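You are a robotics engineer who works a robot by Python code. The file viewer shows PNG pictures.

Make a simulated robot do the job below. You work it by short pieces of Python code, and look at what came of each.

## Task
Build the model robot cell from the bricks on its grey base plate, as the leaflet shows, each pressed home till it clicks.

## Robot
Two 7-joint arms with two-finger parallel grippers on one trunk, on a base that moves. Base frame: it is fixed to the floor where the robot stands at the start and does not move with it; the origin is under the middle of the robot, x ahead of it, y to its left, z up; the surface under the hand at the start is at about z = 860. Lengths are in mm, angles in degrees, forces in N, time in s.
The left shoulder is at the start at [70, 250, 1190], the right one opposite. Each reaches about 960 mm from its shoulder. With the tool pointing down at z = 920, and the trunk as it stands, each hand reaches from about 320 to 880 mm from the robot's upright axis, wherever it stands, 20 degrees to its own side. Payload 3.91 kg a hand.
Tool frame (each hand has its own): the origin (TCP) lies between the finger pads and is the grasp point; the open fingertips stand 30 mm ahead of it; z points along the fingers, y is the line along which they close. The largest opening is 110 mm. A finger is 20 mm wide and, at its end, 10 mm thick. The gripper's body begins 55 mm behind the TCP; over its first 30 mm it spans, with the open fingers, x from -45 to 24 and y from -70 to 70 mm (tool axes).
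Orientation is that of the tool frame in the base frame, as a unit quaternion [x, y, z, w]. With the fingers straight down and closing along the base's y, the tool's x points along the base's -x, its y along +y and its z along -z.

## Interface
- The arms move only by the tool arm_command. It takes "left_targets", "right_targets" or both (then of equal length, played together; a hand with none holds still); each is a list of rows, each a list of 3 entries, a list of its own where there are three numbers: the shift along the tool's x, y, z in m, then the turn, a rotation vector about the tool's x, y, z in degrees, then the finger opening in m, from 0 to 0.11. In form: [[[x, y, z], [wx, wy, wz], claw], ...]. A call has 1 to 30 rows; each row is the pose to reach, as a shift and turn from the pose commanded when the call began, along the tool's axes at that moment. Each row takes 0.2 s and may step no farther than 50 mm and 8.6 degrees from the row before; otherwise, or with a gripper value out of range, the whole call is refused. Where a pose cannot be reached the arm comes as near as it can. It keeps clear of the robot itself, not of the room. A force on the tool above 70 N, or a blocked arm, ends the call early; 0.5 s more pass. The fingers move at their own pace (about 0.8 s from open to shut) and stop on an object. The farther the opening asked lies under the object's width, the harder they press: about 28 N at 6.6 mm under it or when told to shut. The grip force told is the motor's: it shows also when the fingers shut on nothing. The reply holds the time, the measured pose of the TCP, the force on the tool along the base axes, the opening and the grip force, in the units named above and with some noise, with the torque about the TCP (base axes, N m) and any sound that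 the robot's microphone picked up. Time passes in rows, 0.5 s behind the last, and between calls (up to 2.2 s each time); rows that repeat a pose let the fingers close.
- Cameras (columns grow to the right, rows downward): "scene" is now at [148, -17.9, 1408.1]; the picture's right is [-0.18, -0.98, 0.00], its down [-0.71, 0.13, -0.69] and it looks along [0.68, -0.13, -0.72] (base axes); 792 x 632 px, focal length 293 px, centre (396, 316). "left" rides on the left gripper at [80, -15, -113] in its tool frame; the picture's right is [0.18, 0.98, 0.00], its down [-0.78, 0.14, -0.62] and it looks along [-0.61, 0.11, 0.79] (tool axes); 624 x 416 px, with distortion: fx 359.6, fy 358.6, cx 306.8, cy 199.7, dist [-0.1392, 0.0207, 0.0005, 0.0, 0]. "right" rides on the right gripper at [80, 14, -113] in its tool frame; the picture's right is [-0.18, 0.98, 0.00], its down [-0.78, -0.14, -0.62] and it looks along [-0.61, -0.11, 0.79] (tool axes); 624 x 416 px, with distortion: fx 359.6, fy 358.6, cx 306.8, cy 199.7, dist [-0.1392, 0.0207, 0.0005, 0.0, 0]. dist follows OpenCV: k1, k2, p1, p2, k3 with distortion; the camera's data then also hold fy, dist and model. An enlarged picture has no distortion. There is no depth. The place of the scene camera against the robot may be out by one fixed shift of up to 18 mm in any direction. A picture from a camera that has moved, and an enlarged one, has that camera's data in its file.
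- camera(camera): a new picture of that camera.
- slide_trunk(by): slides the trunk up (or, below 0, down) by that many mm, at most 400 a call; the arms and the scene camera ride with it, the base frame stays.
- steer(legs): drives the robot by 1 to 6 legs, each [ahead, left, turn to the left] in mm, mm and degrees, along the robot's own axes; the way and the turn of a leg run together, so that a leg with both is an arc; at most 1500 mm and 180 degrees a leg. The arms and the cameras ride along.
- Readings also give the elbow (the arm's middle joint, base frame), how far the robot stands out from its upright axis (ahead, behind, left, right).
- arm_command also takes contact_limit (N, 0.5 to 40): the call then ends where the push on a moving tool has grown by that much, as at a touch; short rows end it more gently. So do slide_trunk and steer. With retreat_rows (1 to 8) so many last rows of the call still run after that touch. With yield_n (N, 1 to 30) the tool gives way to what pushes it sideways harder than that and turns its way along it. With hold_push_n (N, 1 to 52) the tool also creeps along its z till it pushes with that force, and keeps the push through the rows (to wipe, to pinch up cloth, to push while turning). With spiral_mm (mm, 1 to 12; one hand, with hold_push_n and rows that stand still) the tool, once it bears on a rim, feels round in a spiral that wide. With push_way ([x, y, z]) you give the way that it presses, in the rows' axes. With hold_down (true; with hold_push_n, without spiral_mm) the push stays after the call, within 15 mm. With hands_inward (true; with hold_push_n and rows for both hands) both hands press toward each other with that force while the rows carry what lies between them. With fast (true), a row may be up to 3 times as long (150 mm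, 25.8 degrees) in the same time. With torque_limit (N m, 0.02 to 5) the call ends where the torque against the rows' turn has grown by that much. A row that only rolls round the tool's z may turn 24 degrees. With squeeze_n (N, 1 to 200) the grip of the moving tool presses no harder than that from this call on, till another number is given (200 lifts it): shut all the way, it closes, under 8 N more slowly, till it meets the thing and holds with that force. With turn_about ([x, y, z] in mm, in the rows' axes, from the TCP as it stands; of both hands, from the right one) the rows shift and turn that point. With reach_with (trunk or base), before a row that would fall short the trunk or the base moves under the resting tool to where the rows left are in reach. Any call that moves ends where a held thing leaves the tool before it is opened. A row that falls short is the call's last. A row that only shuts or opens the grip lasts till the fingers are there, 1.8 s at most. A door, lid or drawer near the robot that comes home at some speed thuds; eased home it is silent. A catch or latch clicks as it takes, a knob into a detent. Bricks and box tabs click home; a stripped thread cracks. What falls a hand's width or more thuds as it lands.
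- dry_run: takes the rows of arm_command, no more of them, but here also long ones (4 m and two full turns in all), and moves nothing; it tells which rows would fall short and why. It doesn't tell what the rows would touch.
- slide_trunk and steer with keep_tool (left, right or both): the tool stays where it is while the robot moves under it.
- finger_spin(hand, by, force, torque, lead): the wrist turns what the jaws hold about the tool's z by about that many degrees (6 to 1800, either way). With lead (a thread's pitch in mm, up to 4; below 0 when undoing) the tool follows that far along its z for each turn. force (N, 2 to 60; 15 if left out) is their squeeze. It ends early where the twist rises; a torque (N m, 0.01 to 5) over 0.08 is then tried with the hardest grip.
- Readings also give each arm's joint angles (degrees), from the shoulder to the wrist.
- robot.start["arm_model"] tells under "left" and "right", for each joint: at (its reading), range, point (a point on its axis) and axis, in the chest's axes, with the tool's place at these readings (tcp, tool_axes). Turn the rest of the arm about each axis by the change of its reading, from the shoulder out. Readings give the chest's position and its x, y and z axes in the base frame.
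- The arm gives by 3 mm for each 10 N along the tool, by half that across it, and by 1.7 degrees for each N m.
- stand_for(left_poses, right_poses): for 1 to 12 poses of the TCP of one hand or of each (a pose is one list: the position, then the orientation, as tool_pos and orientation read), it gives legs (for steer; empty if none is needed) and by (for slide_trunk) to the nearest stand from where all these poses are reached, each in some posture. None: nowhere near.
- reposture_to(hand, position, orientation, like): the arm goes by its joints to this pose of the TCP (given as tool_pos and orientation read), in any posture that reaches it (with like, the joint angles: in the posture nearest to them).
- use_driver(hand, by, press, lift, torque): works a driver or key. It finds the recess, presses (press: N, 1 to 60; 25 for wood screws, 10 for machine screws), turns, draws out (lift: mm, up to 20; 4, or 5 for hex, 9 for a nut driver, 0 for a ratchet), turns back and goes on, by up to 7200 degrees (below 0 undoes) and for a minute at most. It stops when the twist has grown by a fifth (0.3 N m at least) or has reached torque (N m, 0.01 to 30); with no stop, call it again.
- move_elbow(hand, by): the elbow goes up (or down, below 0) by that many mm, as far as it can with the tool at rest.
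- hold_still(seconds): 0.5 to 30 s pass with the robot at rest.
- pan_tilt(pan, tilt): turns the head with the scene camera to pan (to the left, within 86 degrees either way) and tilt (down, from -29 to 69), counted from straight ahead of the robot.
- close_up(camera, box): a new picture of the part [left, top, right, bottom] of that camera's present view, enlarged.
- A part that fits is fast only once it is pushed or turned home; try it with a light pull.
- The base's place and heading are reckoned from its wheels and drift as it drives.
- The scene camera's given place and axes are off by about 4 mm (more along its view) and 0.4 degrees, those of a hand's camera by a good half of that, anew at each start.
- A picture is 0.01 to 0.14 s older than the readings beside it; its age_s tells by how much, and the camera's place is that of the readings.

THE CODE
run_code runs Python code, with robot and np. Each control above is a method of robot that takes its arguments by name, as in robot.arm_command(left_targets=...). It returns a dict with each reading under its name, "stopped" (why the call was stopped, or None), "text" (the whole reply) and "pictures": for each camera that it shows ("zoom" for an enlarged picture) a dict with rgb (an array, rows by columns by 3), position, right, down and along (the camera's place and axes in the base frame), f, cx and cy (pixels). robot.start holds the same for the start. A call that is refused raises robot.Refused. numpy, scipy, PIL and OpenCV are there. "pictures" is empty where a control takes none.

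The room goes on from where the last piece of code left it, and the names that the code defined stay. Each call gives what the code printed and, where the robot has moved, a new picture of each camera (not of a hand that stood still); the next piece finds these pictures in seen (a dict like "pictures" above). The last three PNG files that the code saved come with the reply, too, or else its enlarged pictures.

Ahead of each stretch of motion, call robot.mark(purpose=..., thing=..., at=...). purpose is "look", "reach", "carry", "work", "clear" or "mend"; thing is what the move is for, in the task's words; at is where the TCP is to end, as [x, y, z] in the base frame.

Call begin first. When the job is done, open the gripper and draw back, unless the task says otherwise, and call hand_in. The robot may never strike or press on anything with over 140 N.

Request:
begin()

```text
The code runs in /workdir/runs/start0.
t: 0.0
left_tool_pos: [632.4, 188.4, 1148.5]
left_orientation: [0.0, 1.0, 0.0, -0.001]
left_ft_force: [-0.1, -0.2, -1.2]
left_ft_torque: [0.04, 0.0, 0.01]
left_grip_width: 109.9
left_grasp_force: 0.0
left_joint angles: [92.3, 34.1, -70.6, 88.1, -88.8, 110.6, -125.5]
left_elbow: [412.6, 459.8, 1212.2]
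right_tool_pos: [431.8, -253.3, 1108.3]
right_orientation: [-0.001, 1.0, -0.001, -0.002]
right_ft_force: [0.1, -0.7, 0.2]
right_ft_torque: [-0.03, -0.03, 0.0]
right_grip_width: 110.1
right_grasp_force: 0.0
right_joint angles: [75.6, 54.6, -52.5, 128.1, -80.6, 115.2, -107.1]
right_elbow: [307.9, -567.5, 1138.8]
trunk travel left (down, up): [-625.0, 315.0]
robot x, y, heading: [-1.0, -1.4, 0.5]
stands out: [689.0, 290.0, 541.0, 648.0]
chest position: [4.2, -0.7, 1189.2]
chest axes: [[1.0, 0.0, -0.0039], [0.0, 1.0, 0.0004], [0.0039, -0.0004, 1.0]]
head pan, tilt: [-10.6, 45.9]
at 0 s; pictures: scene, right, left
```

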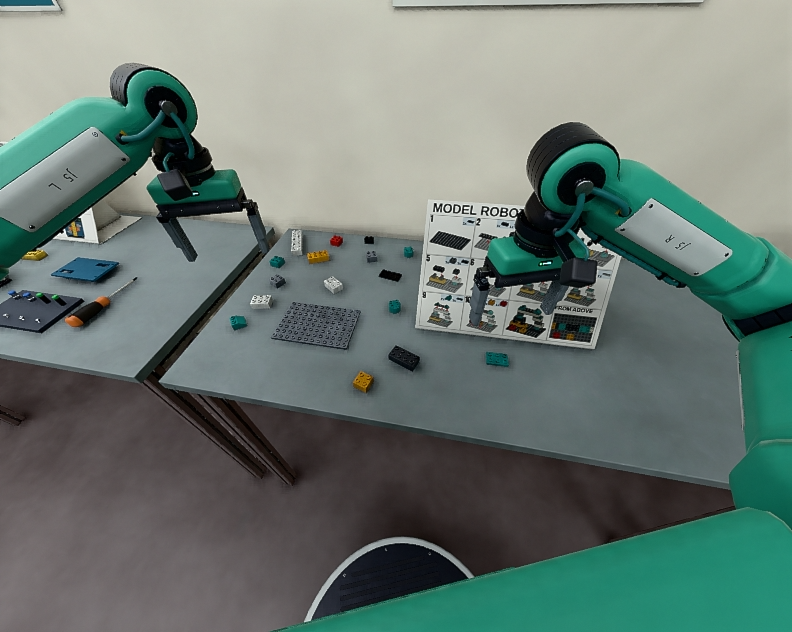

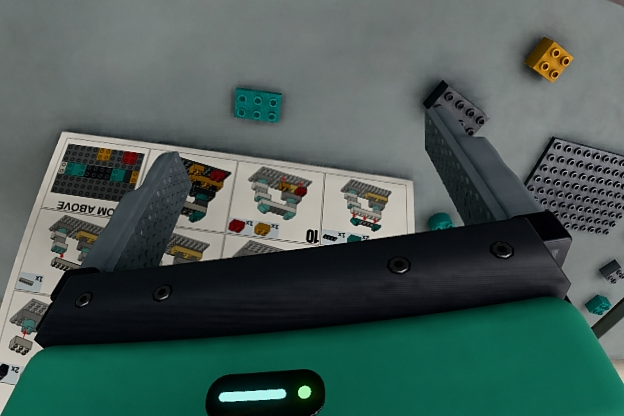

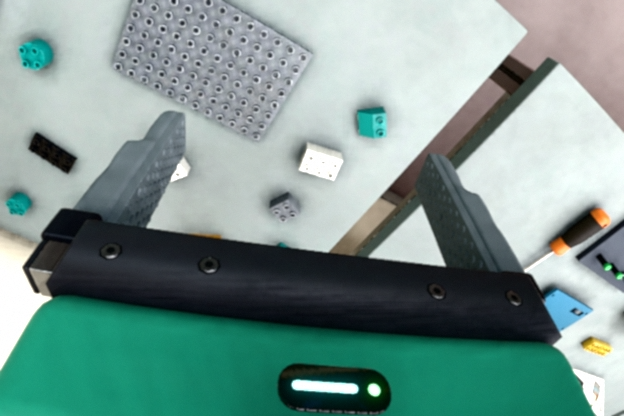

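```python
from PIL import Image
print(robot.start.keys())
r=robot.close_up(camera="scene", box=[405,190,635,360])
z=r['pictures']['zoom']; print(z['rgb'].shape, {k:v for k,v in z.items() if k!='rgb'})
Image.fromarray(z['rgb']).save('a.png')
r=robot.close_up(camera="scene", box=[210,215,440,400])
z=r['pictures']['zoom']
Image.fromarray(z['rgb']).save('b.png')
print(r['text'])
print({k:{kk:vv for kk,vv in v.items() if kk!='rgb'} for k,v in robot.start['pictures'].items()})
print(robot.start['arm_model'])
```

```text
dict_keys(['stopped', 'text', 't', 'left_tool_pos', 'left_orientation', 'left_ft_force', 'left_ft_torque', 'left_grip_width', 'left_grasp_force', 'left_joint angles', 'left_elbow', 'right_tool_pos', 'right_orientation', 'right_ft_force', 'right_ft_torque', 'right_grip_width', 'right_grasp_force', 'right_joint angles', 'right_elbow', 'trunk travel left (down, up)', 'robot x, y, heading', 'stands out', 'chest position', 'chest axes', 'head pan, tilt', 'pictures', 'arm_model'])
(632, 792, 3) {'position': array([ 148. ,  -17.9, 1408.1]), 'right': array([-1.834e-01, -9.830e-01,  3.000e-04]), 'down': array([-0.7081,  0.1319, -0.6937]), 'along': array([ 0.6819, -0.1275, -0.7203]), 'f': 1008.2, 'cx': -31.0, 'cy': 457.2, 'age_s': 0.027}
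3.42 times; it has an f, cx and cy of its own
{'scene': {'position': array([ 148. ,  -17.9, 1408.1]), 'right': array([-1.834e-01, -9.830e-01,  3.000e-04]), 'down': array([-0.7081,  0.1319, -0.6937]), 'along': array([ 0.6819, -0.1275, -0.7203]), 'f': 292.8, 'cx': 396.0, 'cy': 316.0, 'age_s': 0.027}, 'right': {'position': array([ 350.1, -240.8, 1220.9]), 'right': array([ 1.788e-01,  9.839e-01, -7.000e-04]), 'down': array([ 0.7777, -0.1409,  0.6126]), 'along': array([ 0.6027, -0.1101, -0.7903]), 'f': 359.6, 'cx': 306.8, 'cy': 199.7, 'fy': 358.6, 'dist': array([-0.1392,  0.0207,  0.0005,  0.    ,  0.    ]), 'model': 'radial', 'age_s': 0.016}, 'left': {'position': array([ 555.4,  173.1, 1261.3]), 'right': array([-1.767e-01,  9.842e-01,  8.000e-04]), 'down': array([0.7763, 0.1388, 0.6149]), 'along': array([ 0.6051,  0.1092, -0.7886]), 'f': 359.6, 'cx': 306.8, 'cy': 199.7, 'fy': 358.6, 'dist': array([-0.1392,  0.0207,  0.0005,  0.    ,  0.    ]), 'model': 'radial', 'age_s': 0.046}}
{'left': {'at': [92.31, 34.11, -70.61, 88.09, -88.83, 110.63, -125.48], 'range': [[-66.0, 170.0], [-23.0, 147.0], [-147.0, 147.0], [2.0, 144.0], [-164.0, 164.0], [-115.0, 115.0], [-172.0, 172.0]], 'point': [[65.3, 174.9, 0.5], [65.3, 250.5, 0.5], [164.6, 317.8, 4.9], [406.4, 459.2, 22.2], [486.7, 380.7, 64.8], [622.8, 189.1, 154.5], [623.2, 189.1, 99.5]], 'axis': [[0.0, -1.0, 0.0004], [-0.0442, 0.0004, 0.999], [-0.8271, -0.5608, -0.0364], [0.2277, -0.2752, -0.934], [-0.5411, 0.7618, -0.3563], [0.814, 0.5808, 0.0055], [-0.007, 0.0003, 1.0]], 'slides': [False, False, False, False, False, False, False], 'tcp': [624.1, 189.0, -35.5], 'tool_axes': [[-1.0, -0.0004, -0.007], [-0.0004, 1.0, -0.0003], [0.007, -0.0003, -1.0]]}, 'right': {'at': [75.58, 54.56, -52.54, 128.12, -80.6, 115.16, -107.13], 'range': [[-66.0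, 170.0], [-23.0, 147.0], [-147.0, 147.0], [2.0, 144.0], [-164.0, 164.0], [-115.0, 115.0], [-172.0, 172.0]], 'point': [[65.3, -173.9, 0.7], [65.3, -249.5, 0.7], [132.8, -347.3, -16.3], [305.7, -566.2, -47.4], [355.3, -470.9, 6.2], [421.6, -253.2, 113.5], [422.0, -253.3, 58.5]], 'axis': [[0.0, -1.0, 0.0004], [-0.2452, -0.0004, -0.9695], [0.5621, -0.8148, -0.1419], [-0.2858, -0.3523, 0.8912], [0.2635, 0.8652, 0.4266], [-0.9556, 0.2944, -0.0068], [0.007, -0.0005, -1.0]], 'slides': [False, False, False, False, False, False, False], 'tcp': [422.9, -253.3, -76.5], 'tool_axes': [[-1.0, -0.0001, -0.007], [-0.0001, 1.0, -0.0005], [0.007, -0.0005, -1.0]]}}
at 0 s; pictures: a.png, b.png
```

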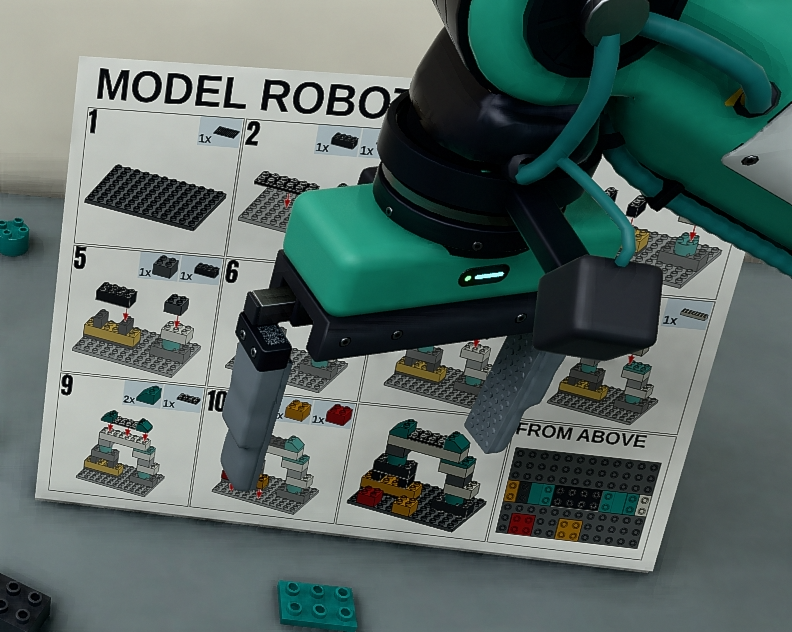

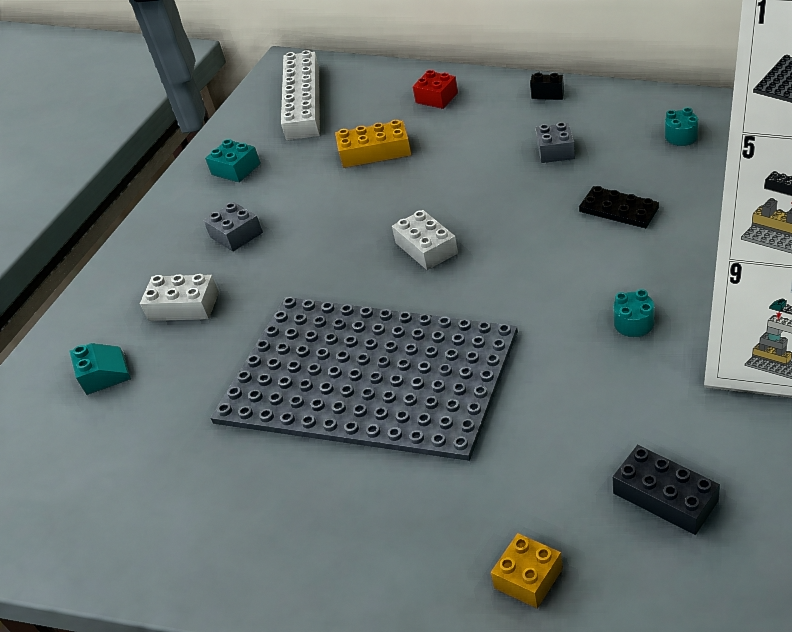

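```python
import cv2
def zoom(cam, box, name=None):
    r=robot.close_up(camera=cam, box=[float(b) for b in box])
    z=r['pictures']['zoom']
    if name: Image.fromarray(z['rgb']).save(name)
    return z
def ray(p,u,v):
    if 'dist' in p and p.get('dist') is not None and np.any(p['dist']):
        K=np.array([[p['f'],0,p['cx']],[0,p.get('fy',p['f']),p['cy']],[0,0,1]])
        x,y=cv2.undistortPoints(np.array([[[u,v]]],float),K,np.array(p['dist']))[0,0]
    else:
        x=(u-p['cx'])/p['f']; y=(v-p['cy'])/p.get('fy',p['f'])
    d=np.array(p['along'])+x*np.array(p['right'])+y*np.array(p['down'])
    return d/np.linalg.norm(d)
def hit(p,u,v,z):
    d=ray(p,u,v); o=np.array(p['position'])
    return o+d*(z-o[2])/d[2]
def proj(p,X):
    X=np.atleast_2d(np.array(X,float))-p['position']
    zc=X@p['along']; x=X@p['right']/zc; y=X@p['down']/zc
    if 'dist' in p and p.get('dist') is not None:
        k1,k2,p1,p2,k3=p['dist']; r2=x*x+y*y; f=1+k1*r2+k2*r2*r2+k3*r2**3
        x,y=x*f+2*p1*x*y+p2*(r2+2*x*x), y*f+p1*(r2+2*y*y)+2*p2*x*y
    return np.stack([p['f']*x+p['cx'],p.get('fy',p['f'])*y+p['cy']],1)
zb=z
for uv in [(212,420),(470,458),(518,328),(284,299)]:
    print(hit(zb,*uv,862))
za=zoom('scene',[420,205,530,293],'a.png')
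z2=zoom('scene',[500,275,610,363],'b.png')
z3=zoom('right',[0,110,420,390],'c.png')
```

```text
[647.8502503  195.36242607 862.        ]
[580.66650241  18.40696703 862.        ]
[699.8830303  -26.54436184 862.        ]
[766.2659828  152.58085556 862.        ]
at 0 s; pictures: a.png, b.png, c.png
```

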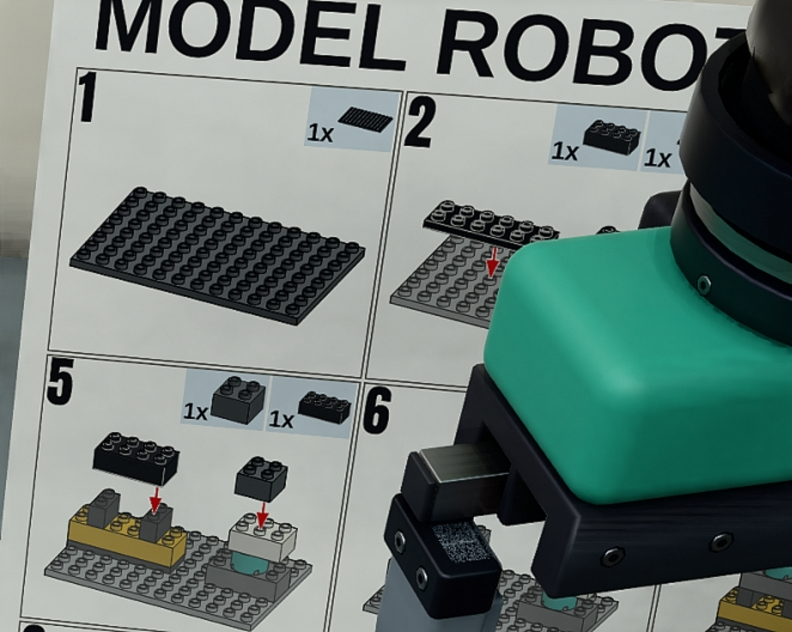

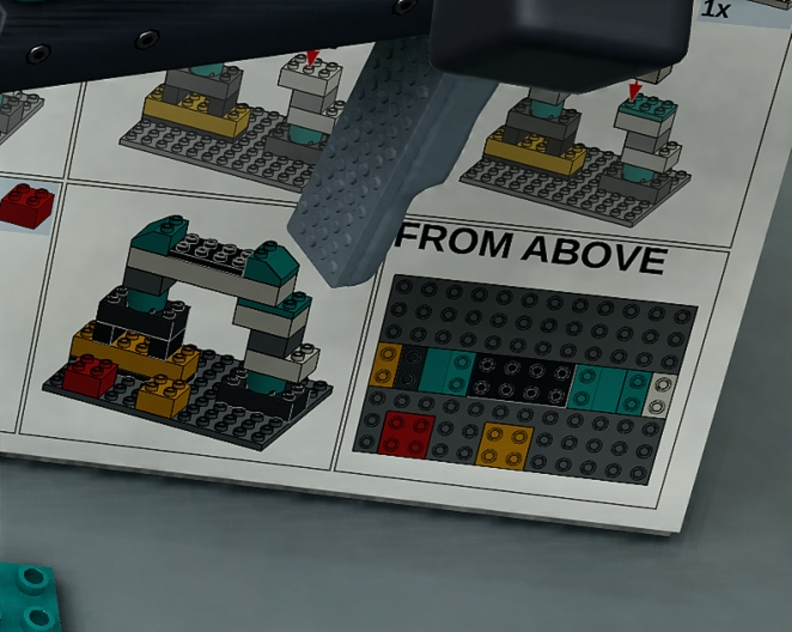

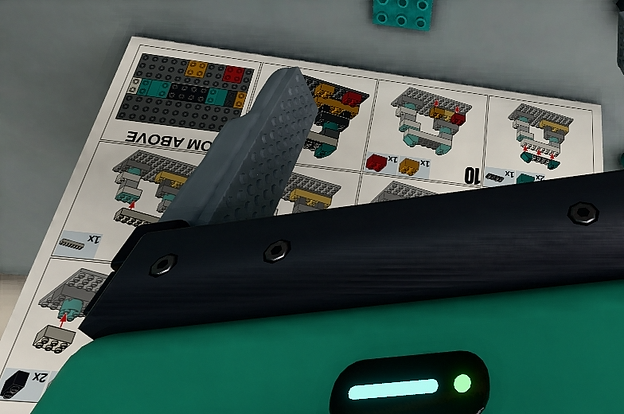

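```python
from scipy.spatial.transform import Rotation as Rot, Slerp
S={'last':robot.start}
def upd(r):
    if 'left_tool_pos' in r: S['last']=r
    return r
def pose(h):
    r=S['last']; return np.array(r[h+'_tool_pos'],float), Rot.from_quat(r[h+'_orientation'])
def Rdown(yaw):
    # fingers down; yaw=0: closing along base y, tool x along base -x
    return Rot.from_euler('z',yaw,degrees=True)*Rot.from_quat([0,1,0,0])
def mkrows(p0,R0,poses):
    rows=[]
    for p,R,c in poses:
        d=R0.inv().apply(np.array(p)-p0)/1000
        w=(R0.inv()*R).as_rotvec(degrees=True)
        rows.append([[float(x) for x in d],[float(x) for x in w],float(np.clip(c/1000,0,0.11))])
    return rows
def line(p0,R0,c0,p1,R1,c1,step=40,ast=7,nmin=1):
    ang=np.degrees((R0.inv()*R1).magnitude())
    n=max(nmin,int(np.ceil(1.3*max(np.linalg.norm(p1-p0)/step,ang/ast))))
    sl=Slerp([0,1],Rot.concatenate([R0,R1]))
    out=[]
    for i in range(1,n+1):
        t=i/n; s=0.5*t+0.5*(3*t*t-2*t**3)
        out.append((p0+(p1-p0)*s,sl(s),c0+(c1-c0)*s))
    return out
p0,R0=pose('right')
tgt=np.array([340,-470,1060.])
rows=mkrows(p0,R0,line(p0,R0,110,tgt,Rdown(0),110))
print(robot.dry_run(right_targets=rows)['text'])
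robot.mark(purpose='look',thing='leaflet',at=tgt.tolist())
r=upd(robot.arm_command(right_targets=rows)); print(r['text'])
za=zoom('scene',[405,190,635,360],'a.png')
```

```text
every row is in reach
t: 2.7
left_tool_pos: [633.1, 186.9, 1149.0]
left_orientation: [0.0, 1.0, 0.0, -0.001]
left_ft_force: [-0.3, 1.1, -0.6]
left_ft_torque: [-0.01, 0.03, 0.03]
left_grip_width: 109.9
left_grasp_force: 0.0
left_joint angles: [92.5, 33.9, -70.6, 87.7, -88.7, 110.9, -125.7]
left_elbow: [411.6, 457.7, 1210.3]
right_tool_pos: [337.1, -468.9, 1062.2]
right_orientation: [-0.001, 1.0, -0.001, -0.002]
right_ft_force: [0.0, 0.0, 1.2]
right_ft_torque: [0.04, 0.02, 0.0]
right_grip_width: 110.1
right_grasp_force: 0.0
right_joint angles: [66.9, 102.8, -57.6, 132.4, -79.7, 93.8, -148.6]
right_elbow: [8.8, -643.6, 1223.1]
right joints allow a turn about the tool's z of: [320.0, -20.0]
trunk travel left (down, up): [-625.0, 315.0]
robot x, y, heading: [-1.0, -1.4, 0.5]
stands out: [689.0, 290.0, 540.0, 722.0]
chest position: [3.2, -0.1, 1186.7]
chest axes: [[1.0, -0.0001, -0.003], [0.0001, 1.0, 0.001], [0.003, -0.001, 1.0]]
head pan, tilt: [-10.6, 45.9]
at 3 s; pictures: scene, right, a.png
```

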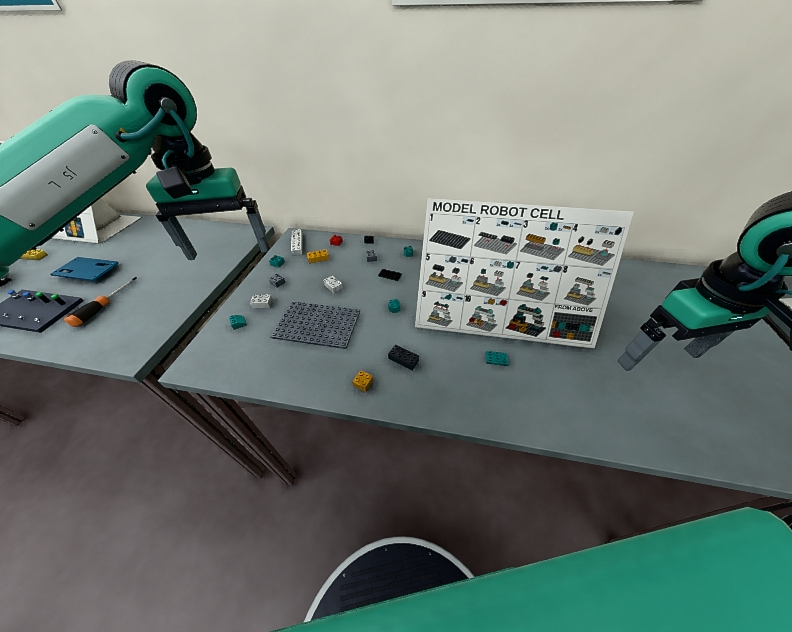

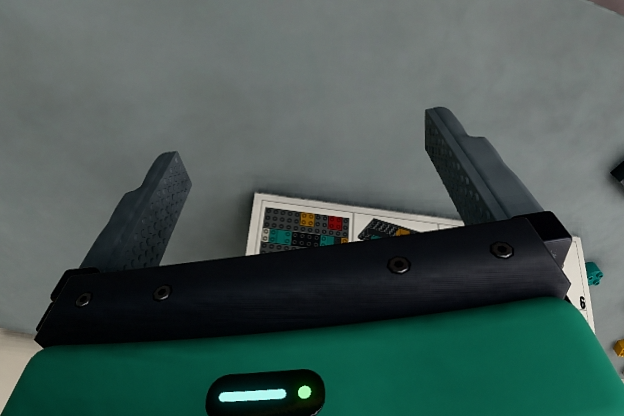

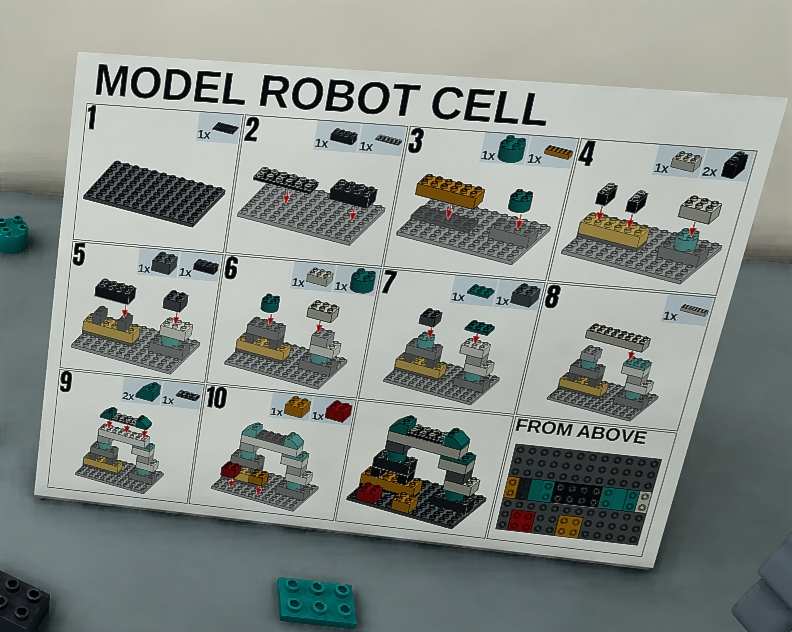

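```python
def zoomavg(cam,box,n=4):
    acc=None
    for i in range(n):
        z=zoom(cam,box)
        acc=z['rgb'].astype(float) if acc is None else acc+z['rgb']
    z=dict(z); z['rgb']=np.clip(acc/n,0,255).astype(np.uint8); return z
def crop(z,box,scale,name,gamma=1.0):
    im=z['rgb'][box[1]:box[3],box[0]:box[2]]
    im=cv2.resize(im,None,fx=scale,fy=scale,interpolation=cv2.INTER_CUBIC)
    im=(255*(im/255.)**gamma).astype(np.uint8)
    Image.fromarray(im).save(name); return im
def panel(cx,cy,name,w=66,h=53,gamma=0.7,n=4):
    z=zoomavg('scene',[cx-w/2,cy-h/2,cx+w/2,cy+h/2],n)
    im=(255*(z['rgb']/255.)**gamma).astype(np.uint8)
    Image.fromarray(im).save(name); return z
P2=panel(496,237,'a.png',56,45)
P3=panel(544,241,'b.png',56,45)
P4=panel(594,245,'c.png',56,45)
print(P2['rgb'].shape,P2['f'])
```

```text
(632, 792, 3) 4112.0
at 3 s; pictures: a.png, b.png, c.png
```

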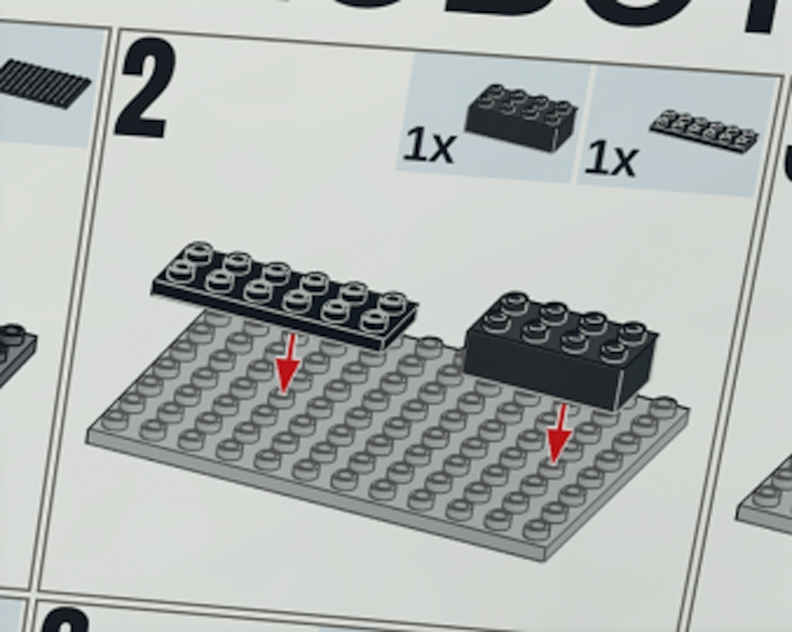

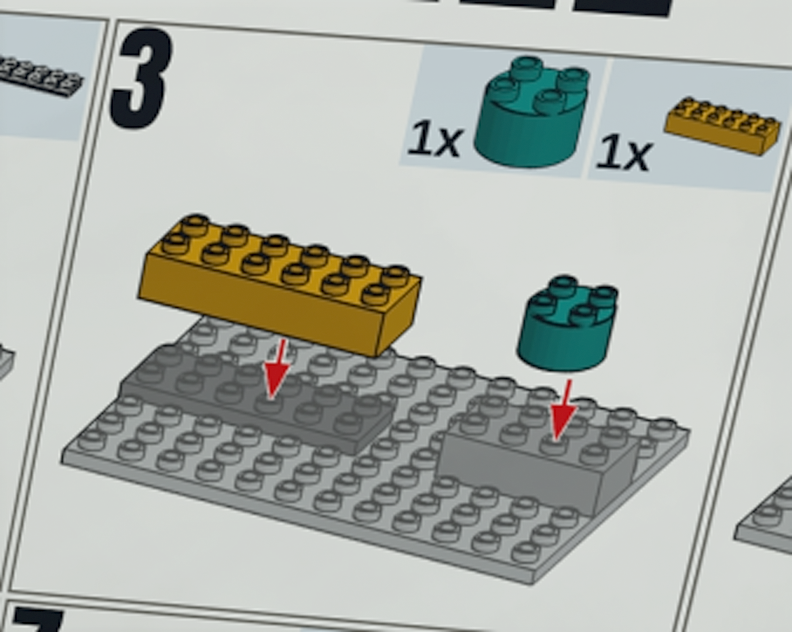

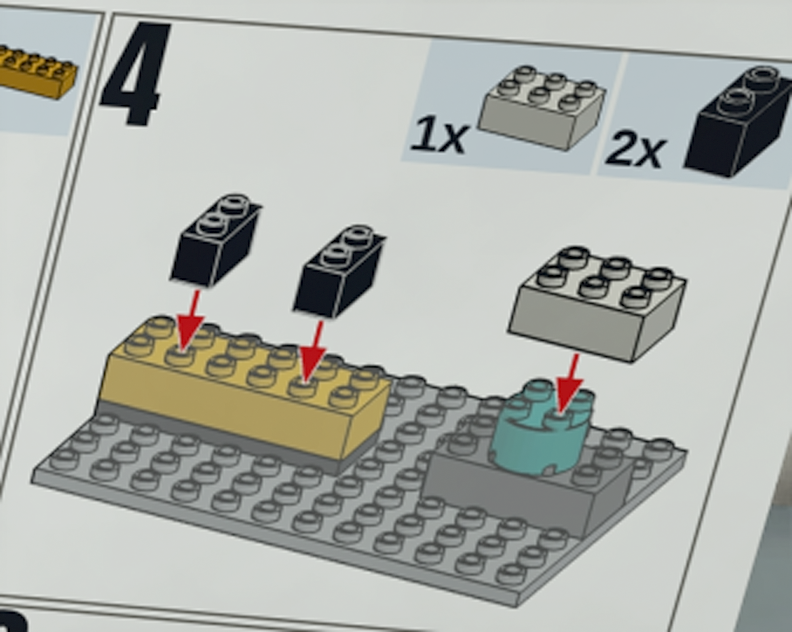

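```python
P5=panel(446,276,'a.png',56,45)
P6=panel(490,280,'b.png',56,45)
P7=panel(536,284,'c.png',56,45)
```

```text
at 3 s; pictures: a.png, b.png, c.png
```

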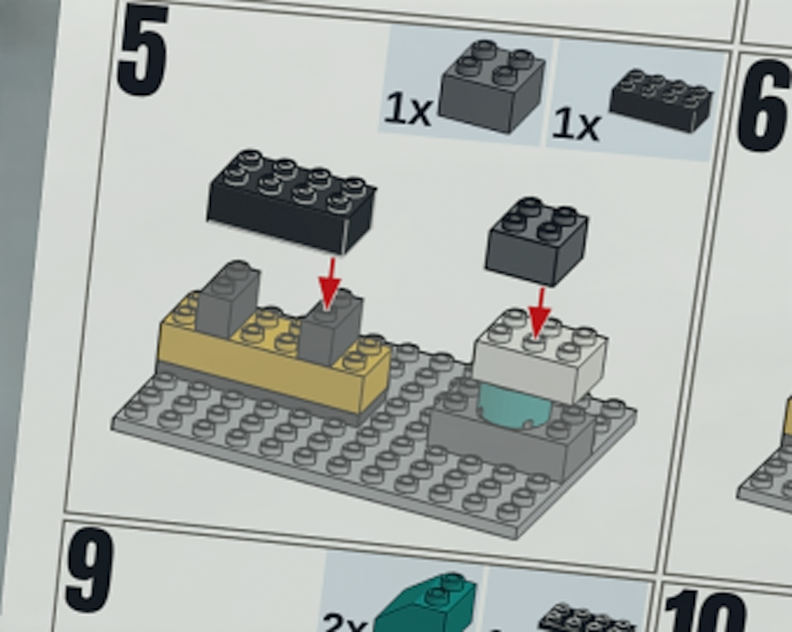

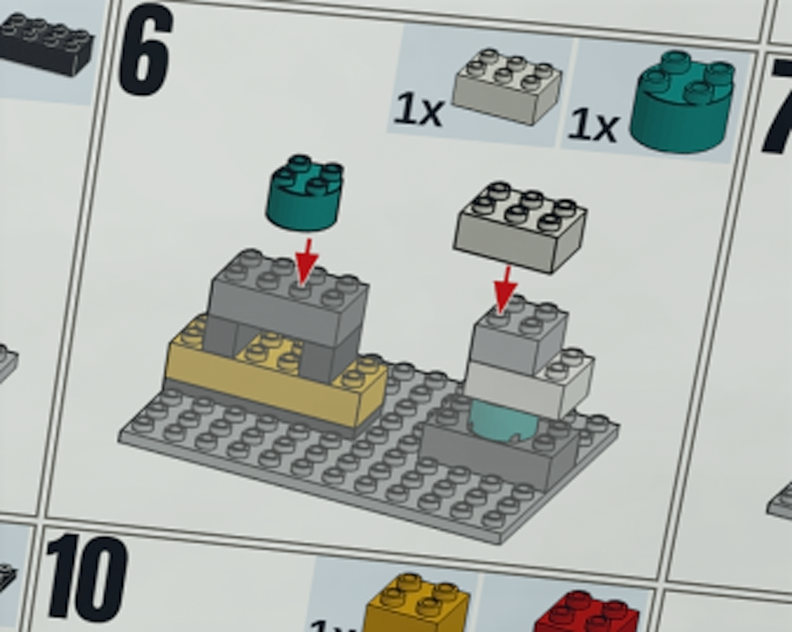

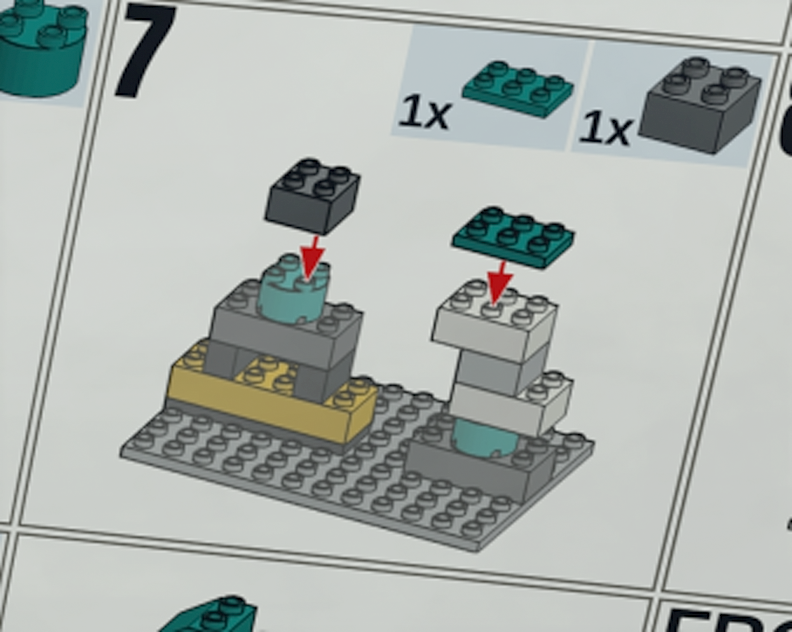

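```python
P8=panel(584,288,'a.png',56,45)
P9=panel(442,311,'b.png',52,42)
P10=panel(484,315,'c.png',52,42)
```

```text
at 3 s; pictures: a.png, b.png, c.png
```

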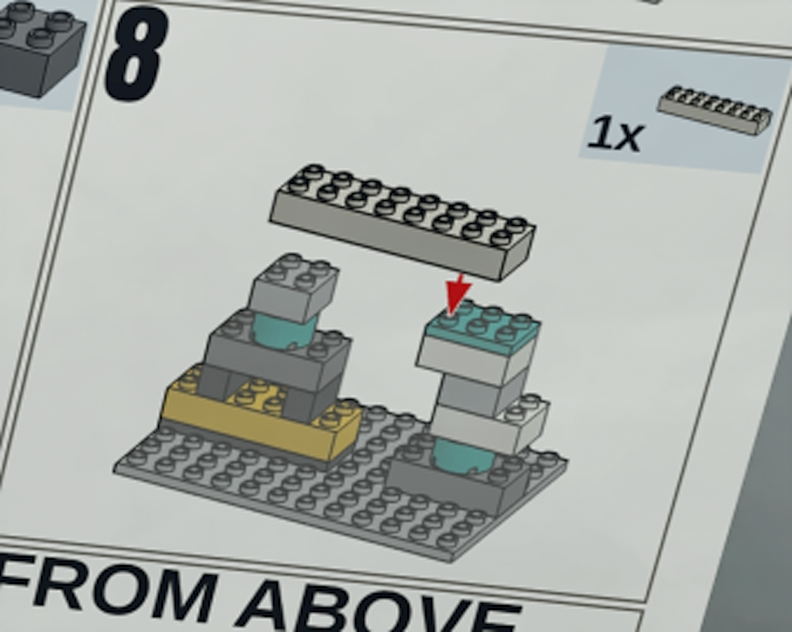

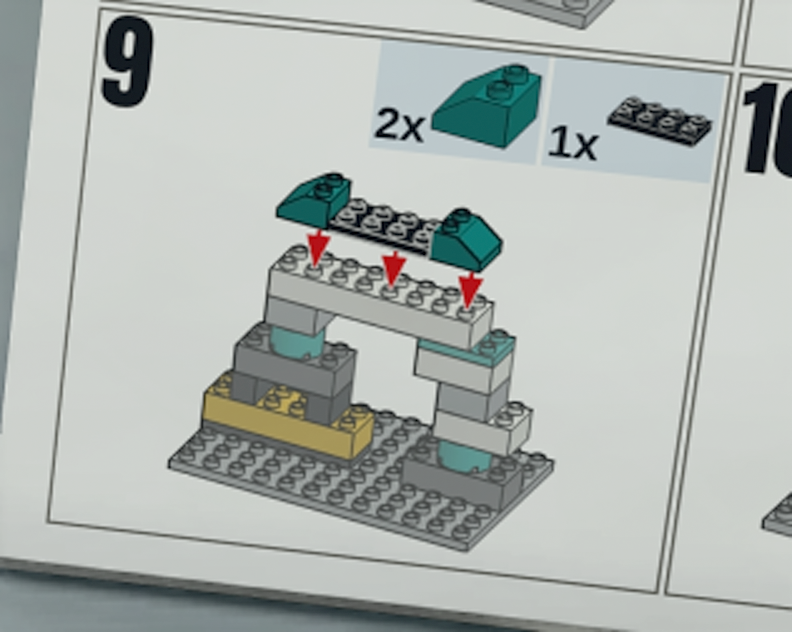

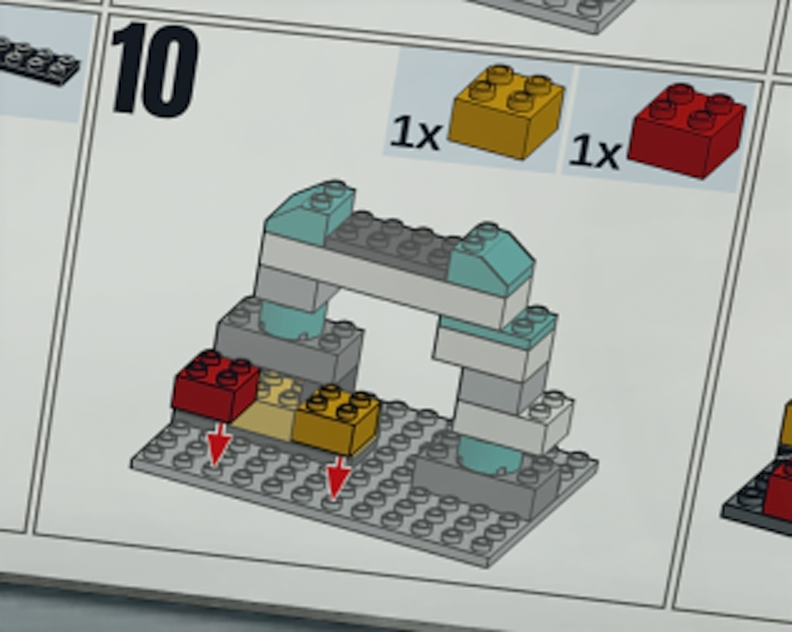

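```python
P11=panel(527,320,'a.png',52,42)
P12=panel(573,325,'b.png',56,45)
z=zoom('scene',[150,180,480,440],'c.png')
```

```text
at 3 s; pictures: a.png, b.png, c.png
```

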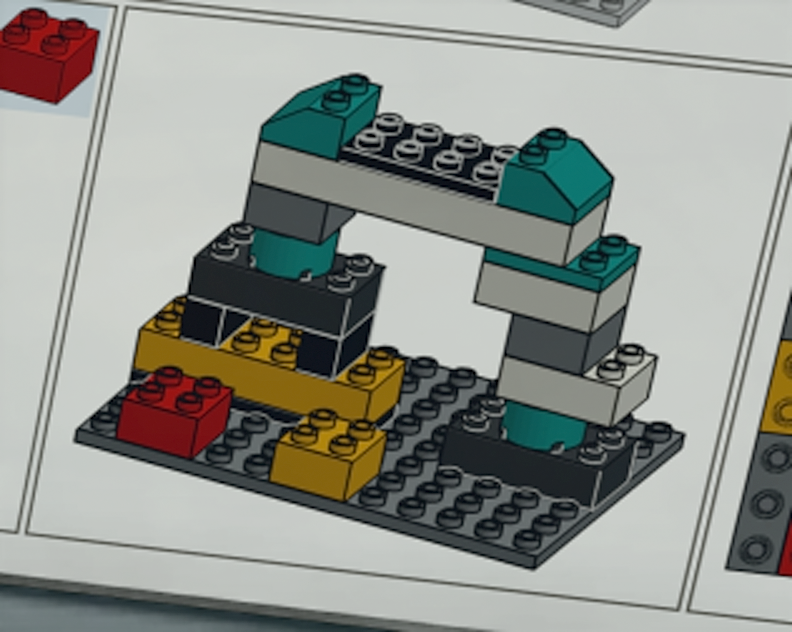

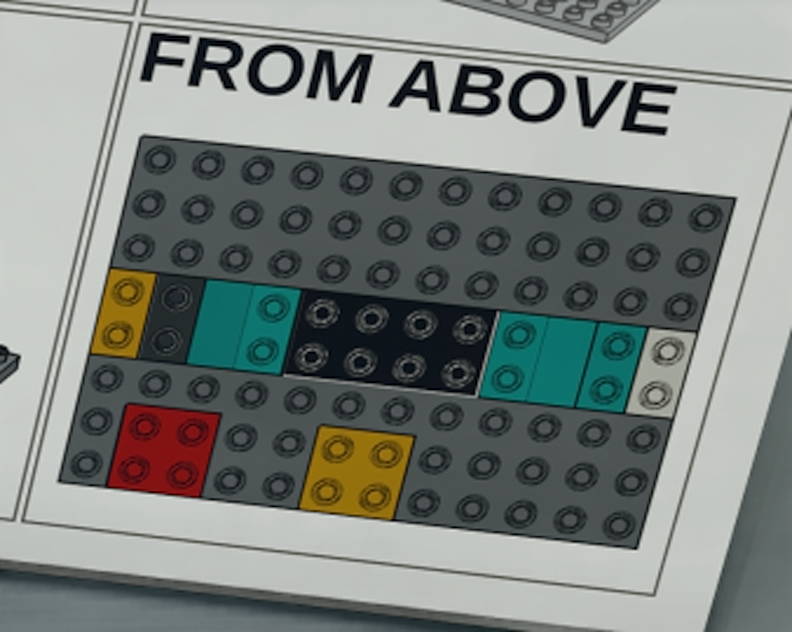

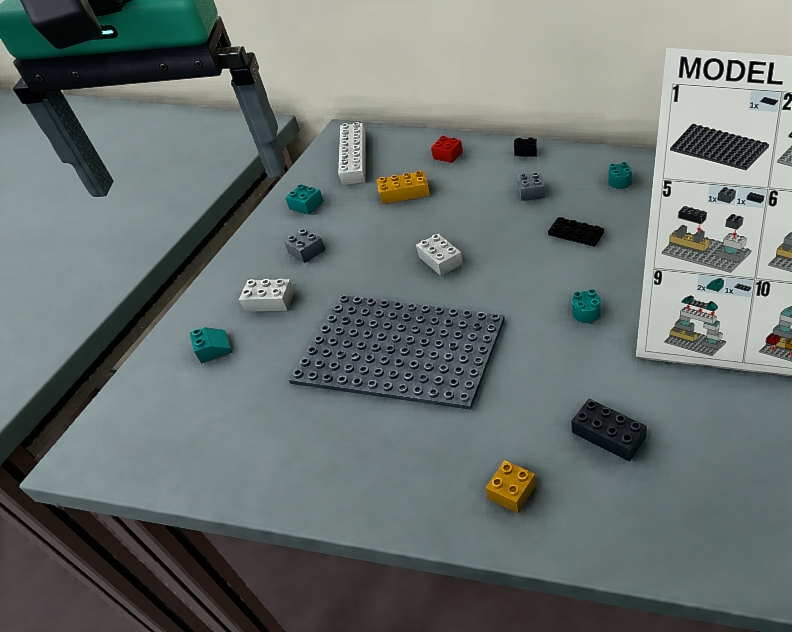

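```python
z1=zoom('scene',[250,215,382,320],'a.png')
z2=zoom('scene',[560,200,792,440],'b.png')
z3=zoom('scene',[0,190,260,400],'c.png')
sc=seen['scene']
for n,uv in dict(leaf_bl=(416,327),leaf_br=(594,347),tab_fl=(160,381),tab_bl=(288,229),tab_fr=(760,494),tab_b=(420,238),tab_b2=(700,262)).items(): print(n,hit(sc,*uv,860).round())
```

```text
leaf_bl [ 617. -157.  860.]
leaf_br [ 479. -553.  860.]
tab_fl [567. 415. 860.]
tab_bl [1167.  190.  860.]
tab_fr [ 158. -624.  860.]
tab_b [1020. -266.  860.]
tab_b2 [  720. -1098.   860.]
at 3 s; pictures: a.png, b.png, c.png
```

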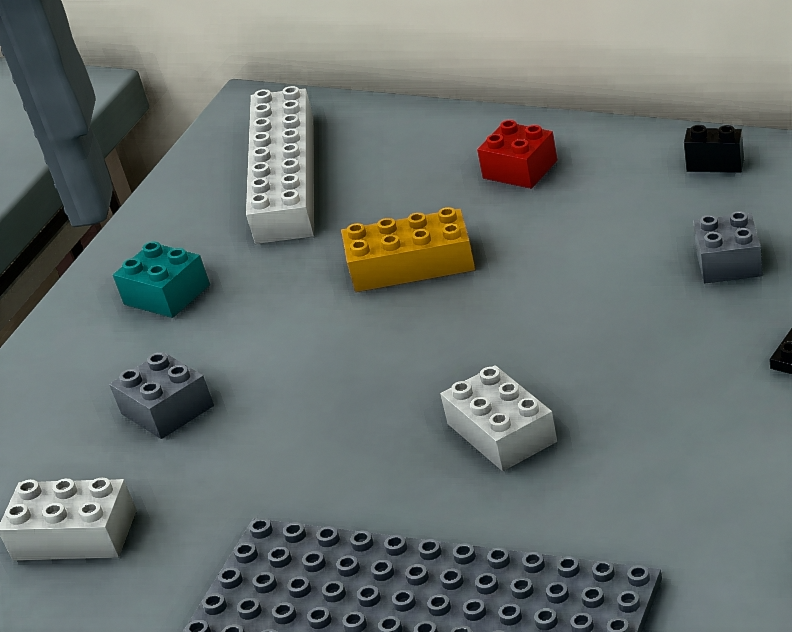

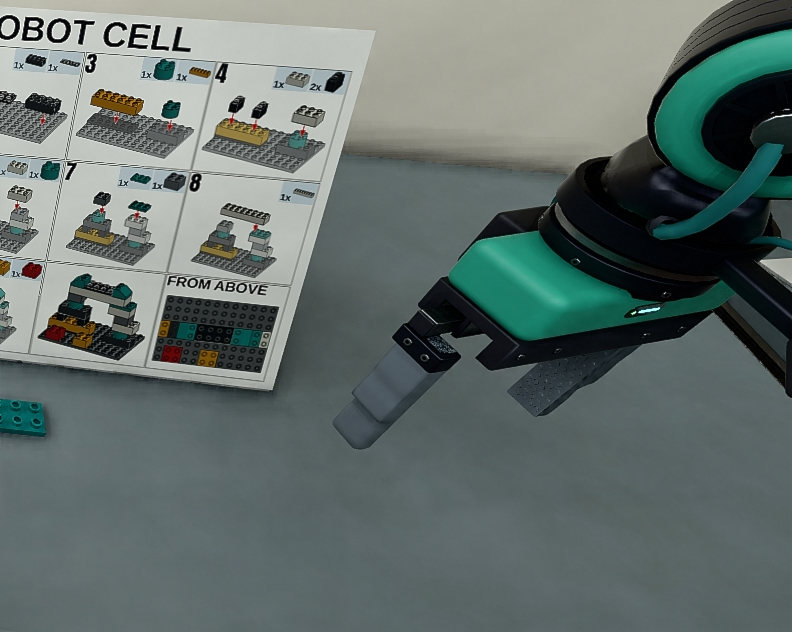

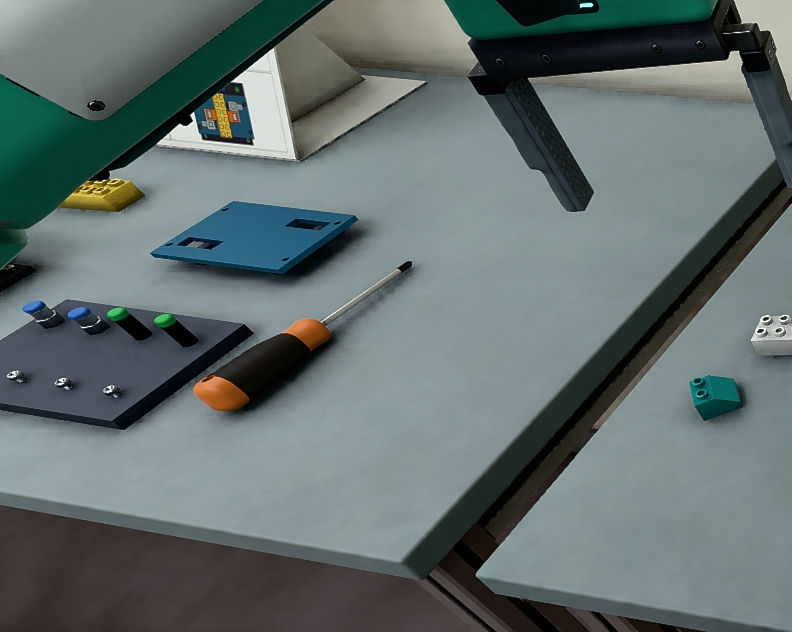

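```python
sc=seen['scene']
K=np.array([[sc['f'],0,sc['cx']],[0,sc['f'],sc['cy']],[0,0,1]])
za=zoom('scene',[405,190,635,360])
Kz=np.array([[za['f'],0,za['cx']],[0,za['f'],za['cy']],[0,0,1]])
img=np.array([[78,52],[788,98],[652,568],[34,494]],float)
obj=np.array([[0,297,0],[420,297,0],[420,0,0],[0,0,0]],float)
ok,rv,tv=cv2.solvePnP(obj,img,Kz,None)
Rc=np.array([za['right'],za['down'],za['along']]).T
W=(Rc@(cv2.Rodrigues(rv)[0]@obj.T+tv)).T+za['position']
print(W.round(), cv2.projectPoints(obj,rv,tv,Kz,None)[0].reshape(-1,2)-img)
th=np.radians(-21); A=np.array([np.cos(th),np.sin(th)]); B=np.array([-np.sin(th),np.cos(th)])
ab=lambda p:np.array([p[:2]@A,p[:2]@B]).round()
print('leaflet',[ab(w) for w in W])
pix=dict(w28=(296,239),red=(336,239),k12=(369,238),rnd_far=(408,250),g_far=(371,255),y24=(317,255),t22=(276,260),g_left=(277,279),w23_mid=(333,282),k24p=(390,274),w23_left=(260,299),rnd_near=(394,304),slope=(237,320),d24=(403,355),y22=(363,378),t23p=(497,357),plate=(316,324))
for n,uv in pix.items():
    p=hit(sc,*uv,879 if n[-1]!='p' and n!='plate' else 866); print(n,p.round(),ab(p))
for uv in [(160,381),(288,229),(760,494),(420,238),(640,256)]: print('table',ab(hit(sc,*uv,860)))
z=zoom('scene',[100,360,560,632],'a.png')
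z=zoom('right',[500,120,624,416],'b.png')
```

```text
[[ 754. -202. 1123.]
 [ 613. -598. 1123.]
 [ 473. -548.  866.]
 [ 614. -153.  865.]] [[-0.69278127 -0.06808375]
 [ 0.17981433  2.08884502]
 [ 1.49006414 -1.95512918]
 [-1.0280996  -0.37844602]]
leaflet [array([777.,  82.]), array([ 787., -338.]), array([ 638., -342.]), array([628.,  78.])]
w28 [1059.  152.  879.] [935. 521.]
red [1035.   20.  879.] [959. 390.]
k12 [1021.  -89.  879.] [985. 282.]
rnd_far [ 926. -203.  879.] [938. 142.]
g_far [921. -83. 879.] [889. 252.]
y24 [952.  83. 879.] [859. 418.]
t22 [948. 206. 879.] [811. 532.]
g_left [852. 194. 879.] [726. 487.]
w23_mid [809.  38. 879.] [742. 326.]
k24p [ 832. -128.  866.] [823. 178.]
w23_left [773. 231. 879.] [639. 493.]
rnd_near [ 689. -115.  879.] [685. 140.]
slope [704. 276. 879.] [559. 510.]
d24 [ 525. -105.  879.] [528.  90.]
y22 [483. -12. 879.] [455. 162.]
t23p [ 490. -314.  866.] [ 570. -118.]
plate [668.  87. 866.] [592. 321.]
table [381. 591.]
table [1022.  595.]
table [ 371. -526.]
table [1047.  117.]
table [1067. -595.]
at 3 s; pictures: a.png, b.png
```

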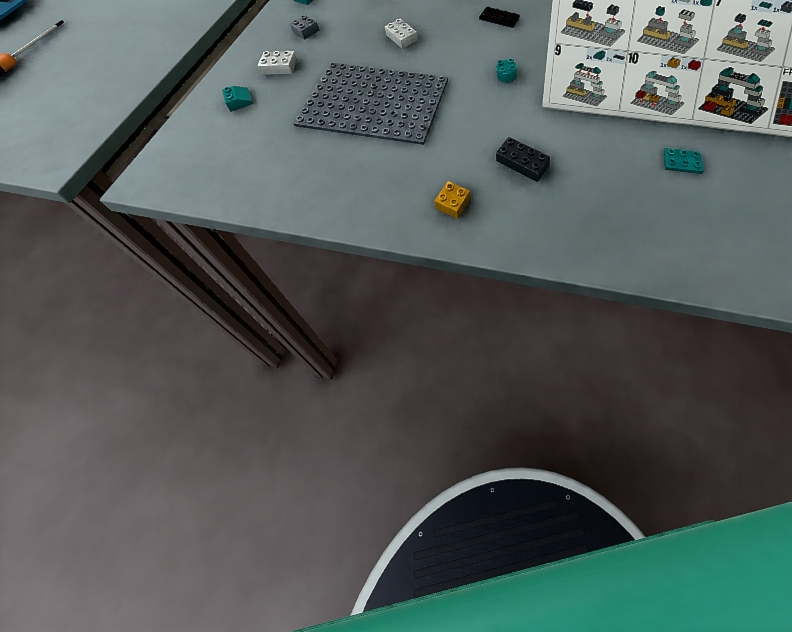

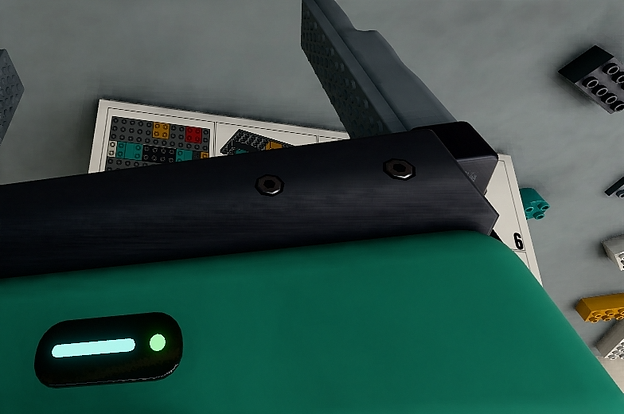

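```python
print('leg',ab(hit(z if False else sc,290,484,0)), ab(hit(sc,259,477,0)))
for uv in [(400,538),(305,618),(472,574),(340,560)]:
    print('base rim',[ (zz,hit(sc,*uv,zz).round(), np.linalg.norm(hit(sc,*uv,zz)[:2]).round()) for zz in (150,250,350)])
def W2(a,b,z): return np.array([*(a*A+b*B),z])
def P7(p,yaw): return list(map(float,p))+list(map(float,Rdown(yaw).as_quat()))
for L,Rr in [([P7(W2(960,390,895),0),P7(W2(592,321,895),69)],[P7(W2(985,282,895),0),P7(W2(592,321,895),-111)]),
             (None,[P7(W2(985,282,895),0)]),(None,[P7(W2(985,-100,895),-21)]),([P7(W2(985,0,895),-21)],None)]:
    kw={}
    if L: kw['left_poses']=L
    if Rr: kw['right_poses']=Rr
    r=robot.stand_for(**kw); print(r['text'])
```

```text
leg [409. 547.] [410. 692.]
base rim [(150, array([291., -59., 150.]), np.float64(297.0)), (250, array([280., -56., 250.]), np.float64(285.0)), (350, array([268., -53., 350.]), np.float64(273.0))]
base rim [(150, array([155., 257., 150.]), np.float64(300.0)), (250, array([155., 235., 250.]), np.float64(281.0)), (350, array([154., 213., 350.]), np.float64(263.0))]
base rim [(150, array([ 157., -269.,  150.]), np.float64(312.0)), (250, array([ 157., -249.,  250.]), np.float64(294.0)), (350, array([ 156., -229.,  350.]), np.float64(277.0))]
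base rim [(150, array([270., 147., 150.]), np.float64(308.0)), (250, array([261., 134., 250.]), np.float64(293.0)), (350, array([251., 121., 350.]), np.float64(278.0))]
legs: [[450.0, 75.0, 0.0]]
by: 0.0
legs: [[375.0, 0.0, 0.0]]
by: 0.0
legs: [[225.0, -75.0, 0.0]]
by: 0.0
legs: [[300.0, -225.0, 0.0], [0.0, 0.0, -15.0]]
by: 0.0
at 3 s; pictures: scene
```

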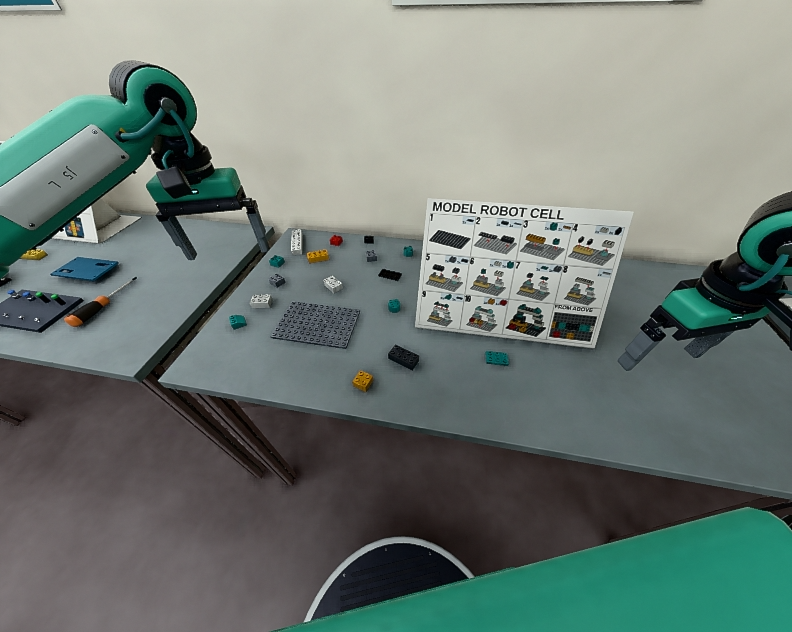

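```python
def leg_to(a,b,heading):
    x,y,h=S['last']['robot x, y, heading']
    d=W2(a,b,0)[:2]-np.array([x,y]); t=np.radians(heading-h)
    c,s=np.cos(np.radians(h)),np.sin(np.radians(h)); d=np.array([c*d[0]+s*d[1],-s*d[0]+c*d[1]])
    V=np.eye(2) if abs(t)<1e-4 else np.array([[np.sin(t),-(1-np.cos(t))],[1-np.cos(t),np.sin(t)]])/t
    l=np.linalg.solve(V,d); return [float(l[0]),float(l[1]),float(heading-h)]
lg=leg_to(160,300,-21); print(lg)
robot.mark(purpose='reach',thing='bricks and base plate',at=W2(793,487,1149).tolist())
r=upd(robot.steer(legs=[lg])); print(r['text'])
print(ab(np.array(r['robot x, y, heading'])))
```

```text
[215.1442381169533, 268.01657758761763, -21.5]
t: 5.4
left_tool_pos: [917.8, 159.0, 1148.8]
left_orientation: [0.189, 0.982, 0.001, -0.001]
left_ft_force: [1.3, 0.4, -0.7]
left_ft_torque: [0.04, 0.01, -0.03]
left_grip_width: 109.9
left_grasp_force: 0.0
left_joint angles: [92.5, 33.9, -70.6, 87.6, -88.7, 110.9, -125.7]
left_elbow: [812.3, 493.0, 1208.5]
right_tool_pos: [398.9, -340.7, 1061.2]
right_orientation: [0.189, 0.982, 0.0, -0.002]
right_ft_force: [-0.8, 0.3, 0.2]
right_ft_torque: [-0.02, 0.01, -0.02]
right_grip_width: 110.1
right_grasp_force: 0.1
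right_joint angles: [66.9, 102.7, -57.6, 132.4, -79.7, 93.9, -148.6]
right_elbow: [29.1, -381.5, 1225.2]
trunk travel left (down, up): [-622.0, 318.0]
robot x, y, heading: [260.1, 218.5, -21.8]
stands out: [690.0, 290.0, 540.0, 721.0]
chest position: [263.7, 217.2, 1185.6]
chest axes: [[0.9285, -0.3714, -0.0036], [0.3714, 0.9285, 0.0006], [0.0031, -0.0019, 1.0]]
head pan, tilt: [-10.6, 45.9]
[165. 297.]
at 5 s; pictures: scene, right, left
```

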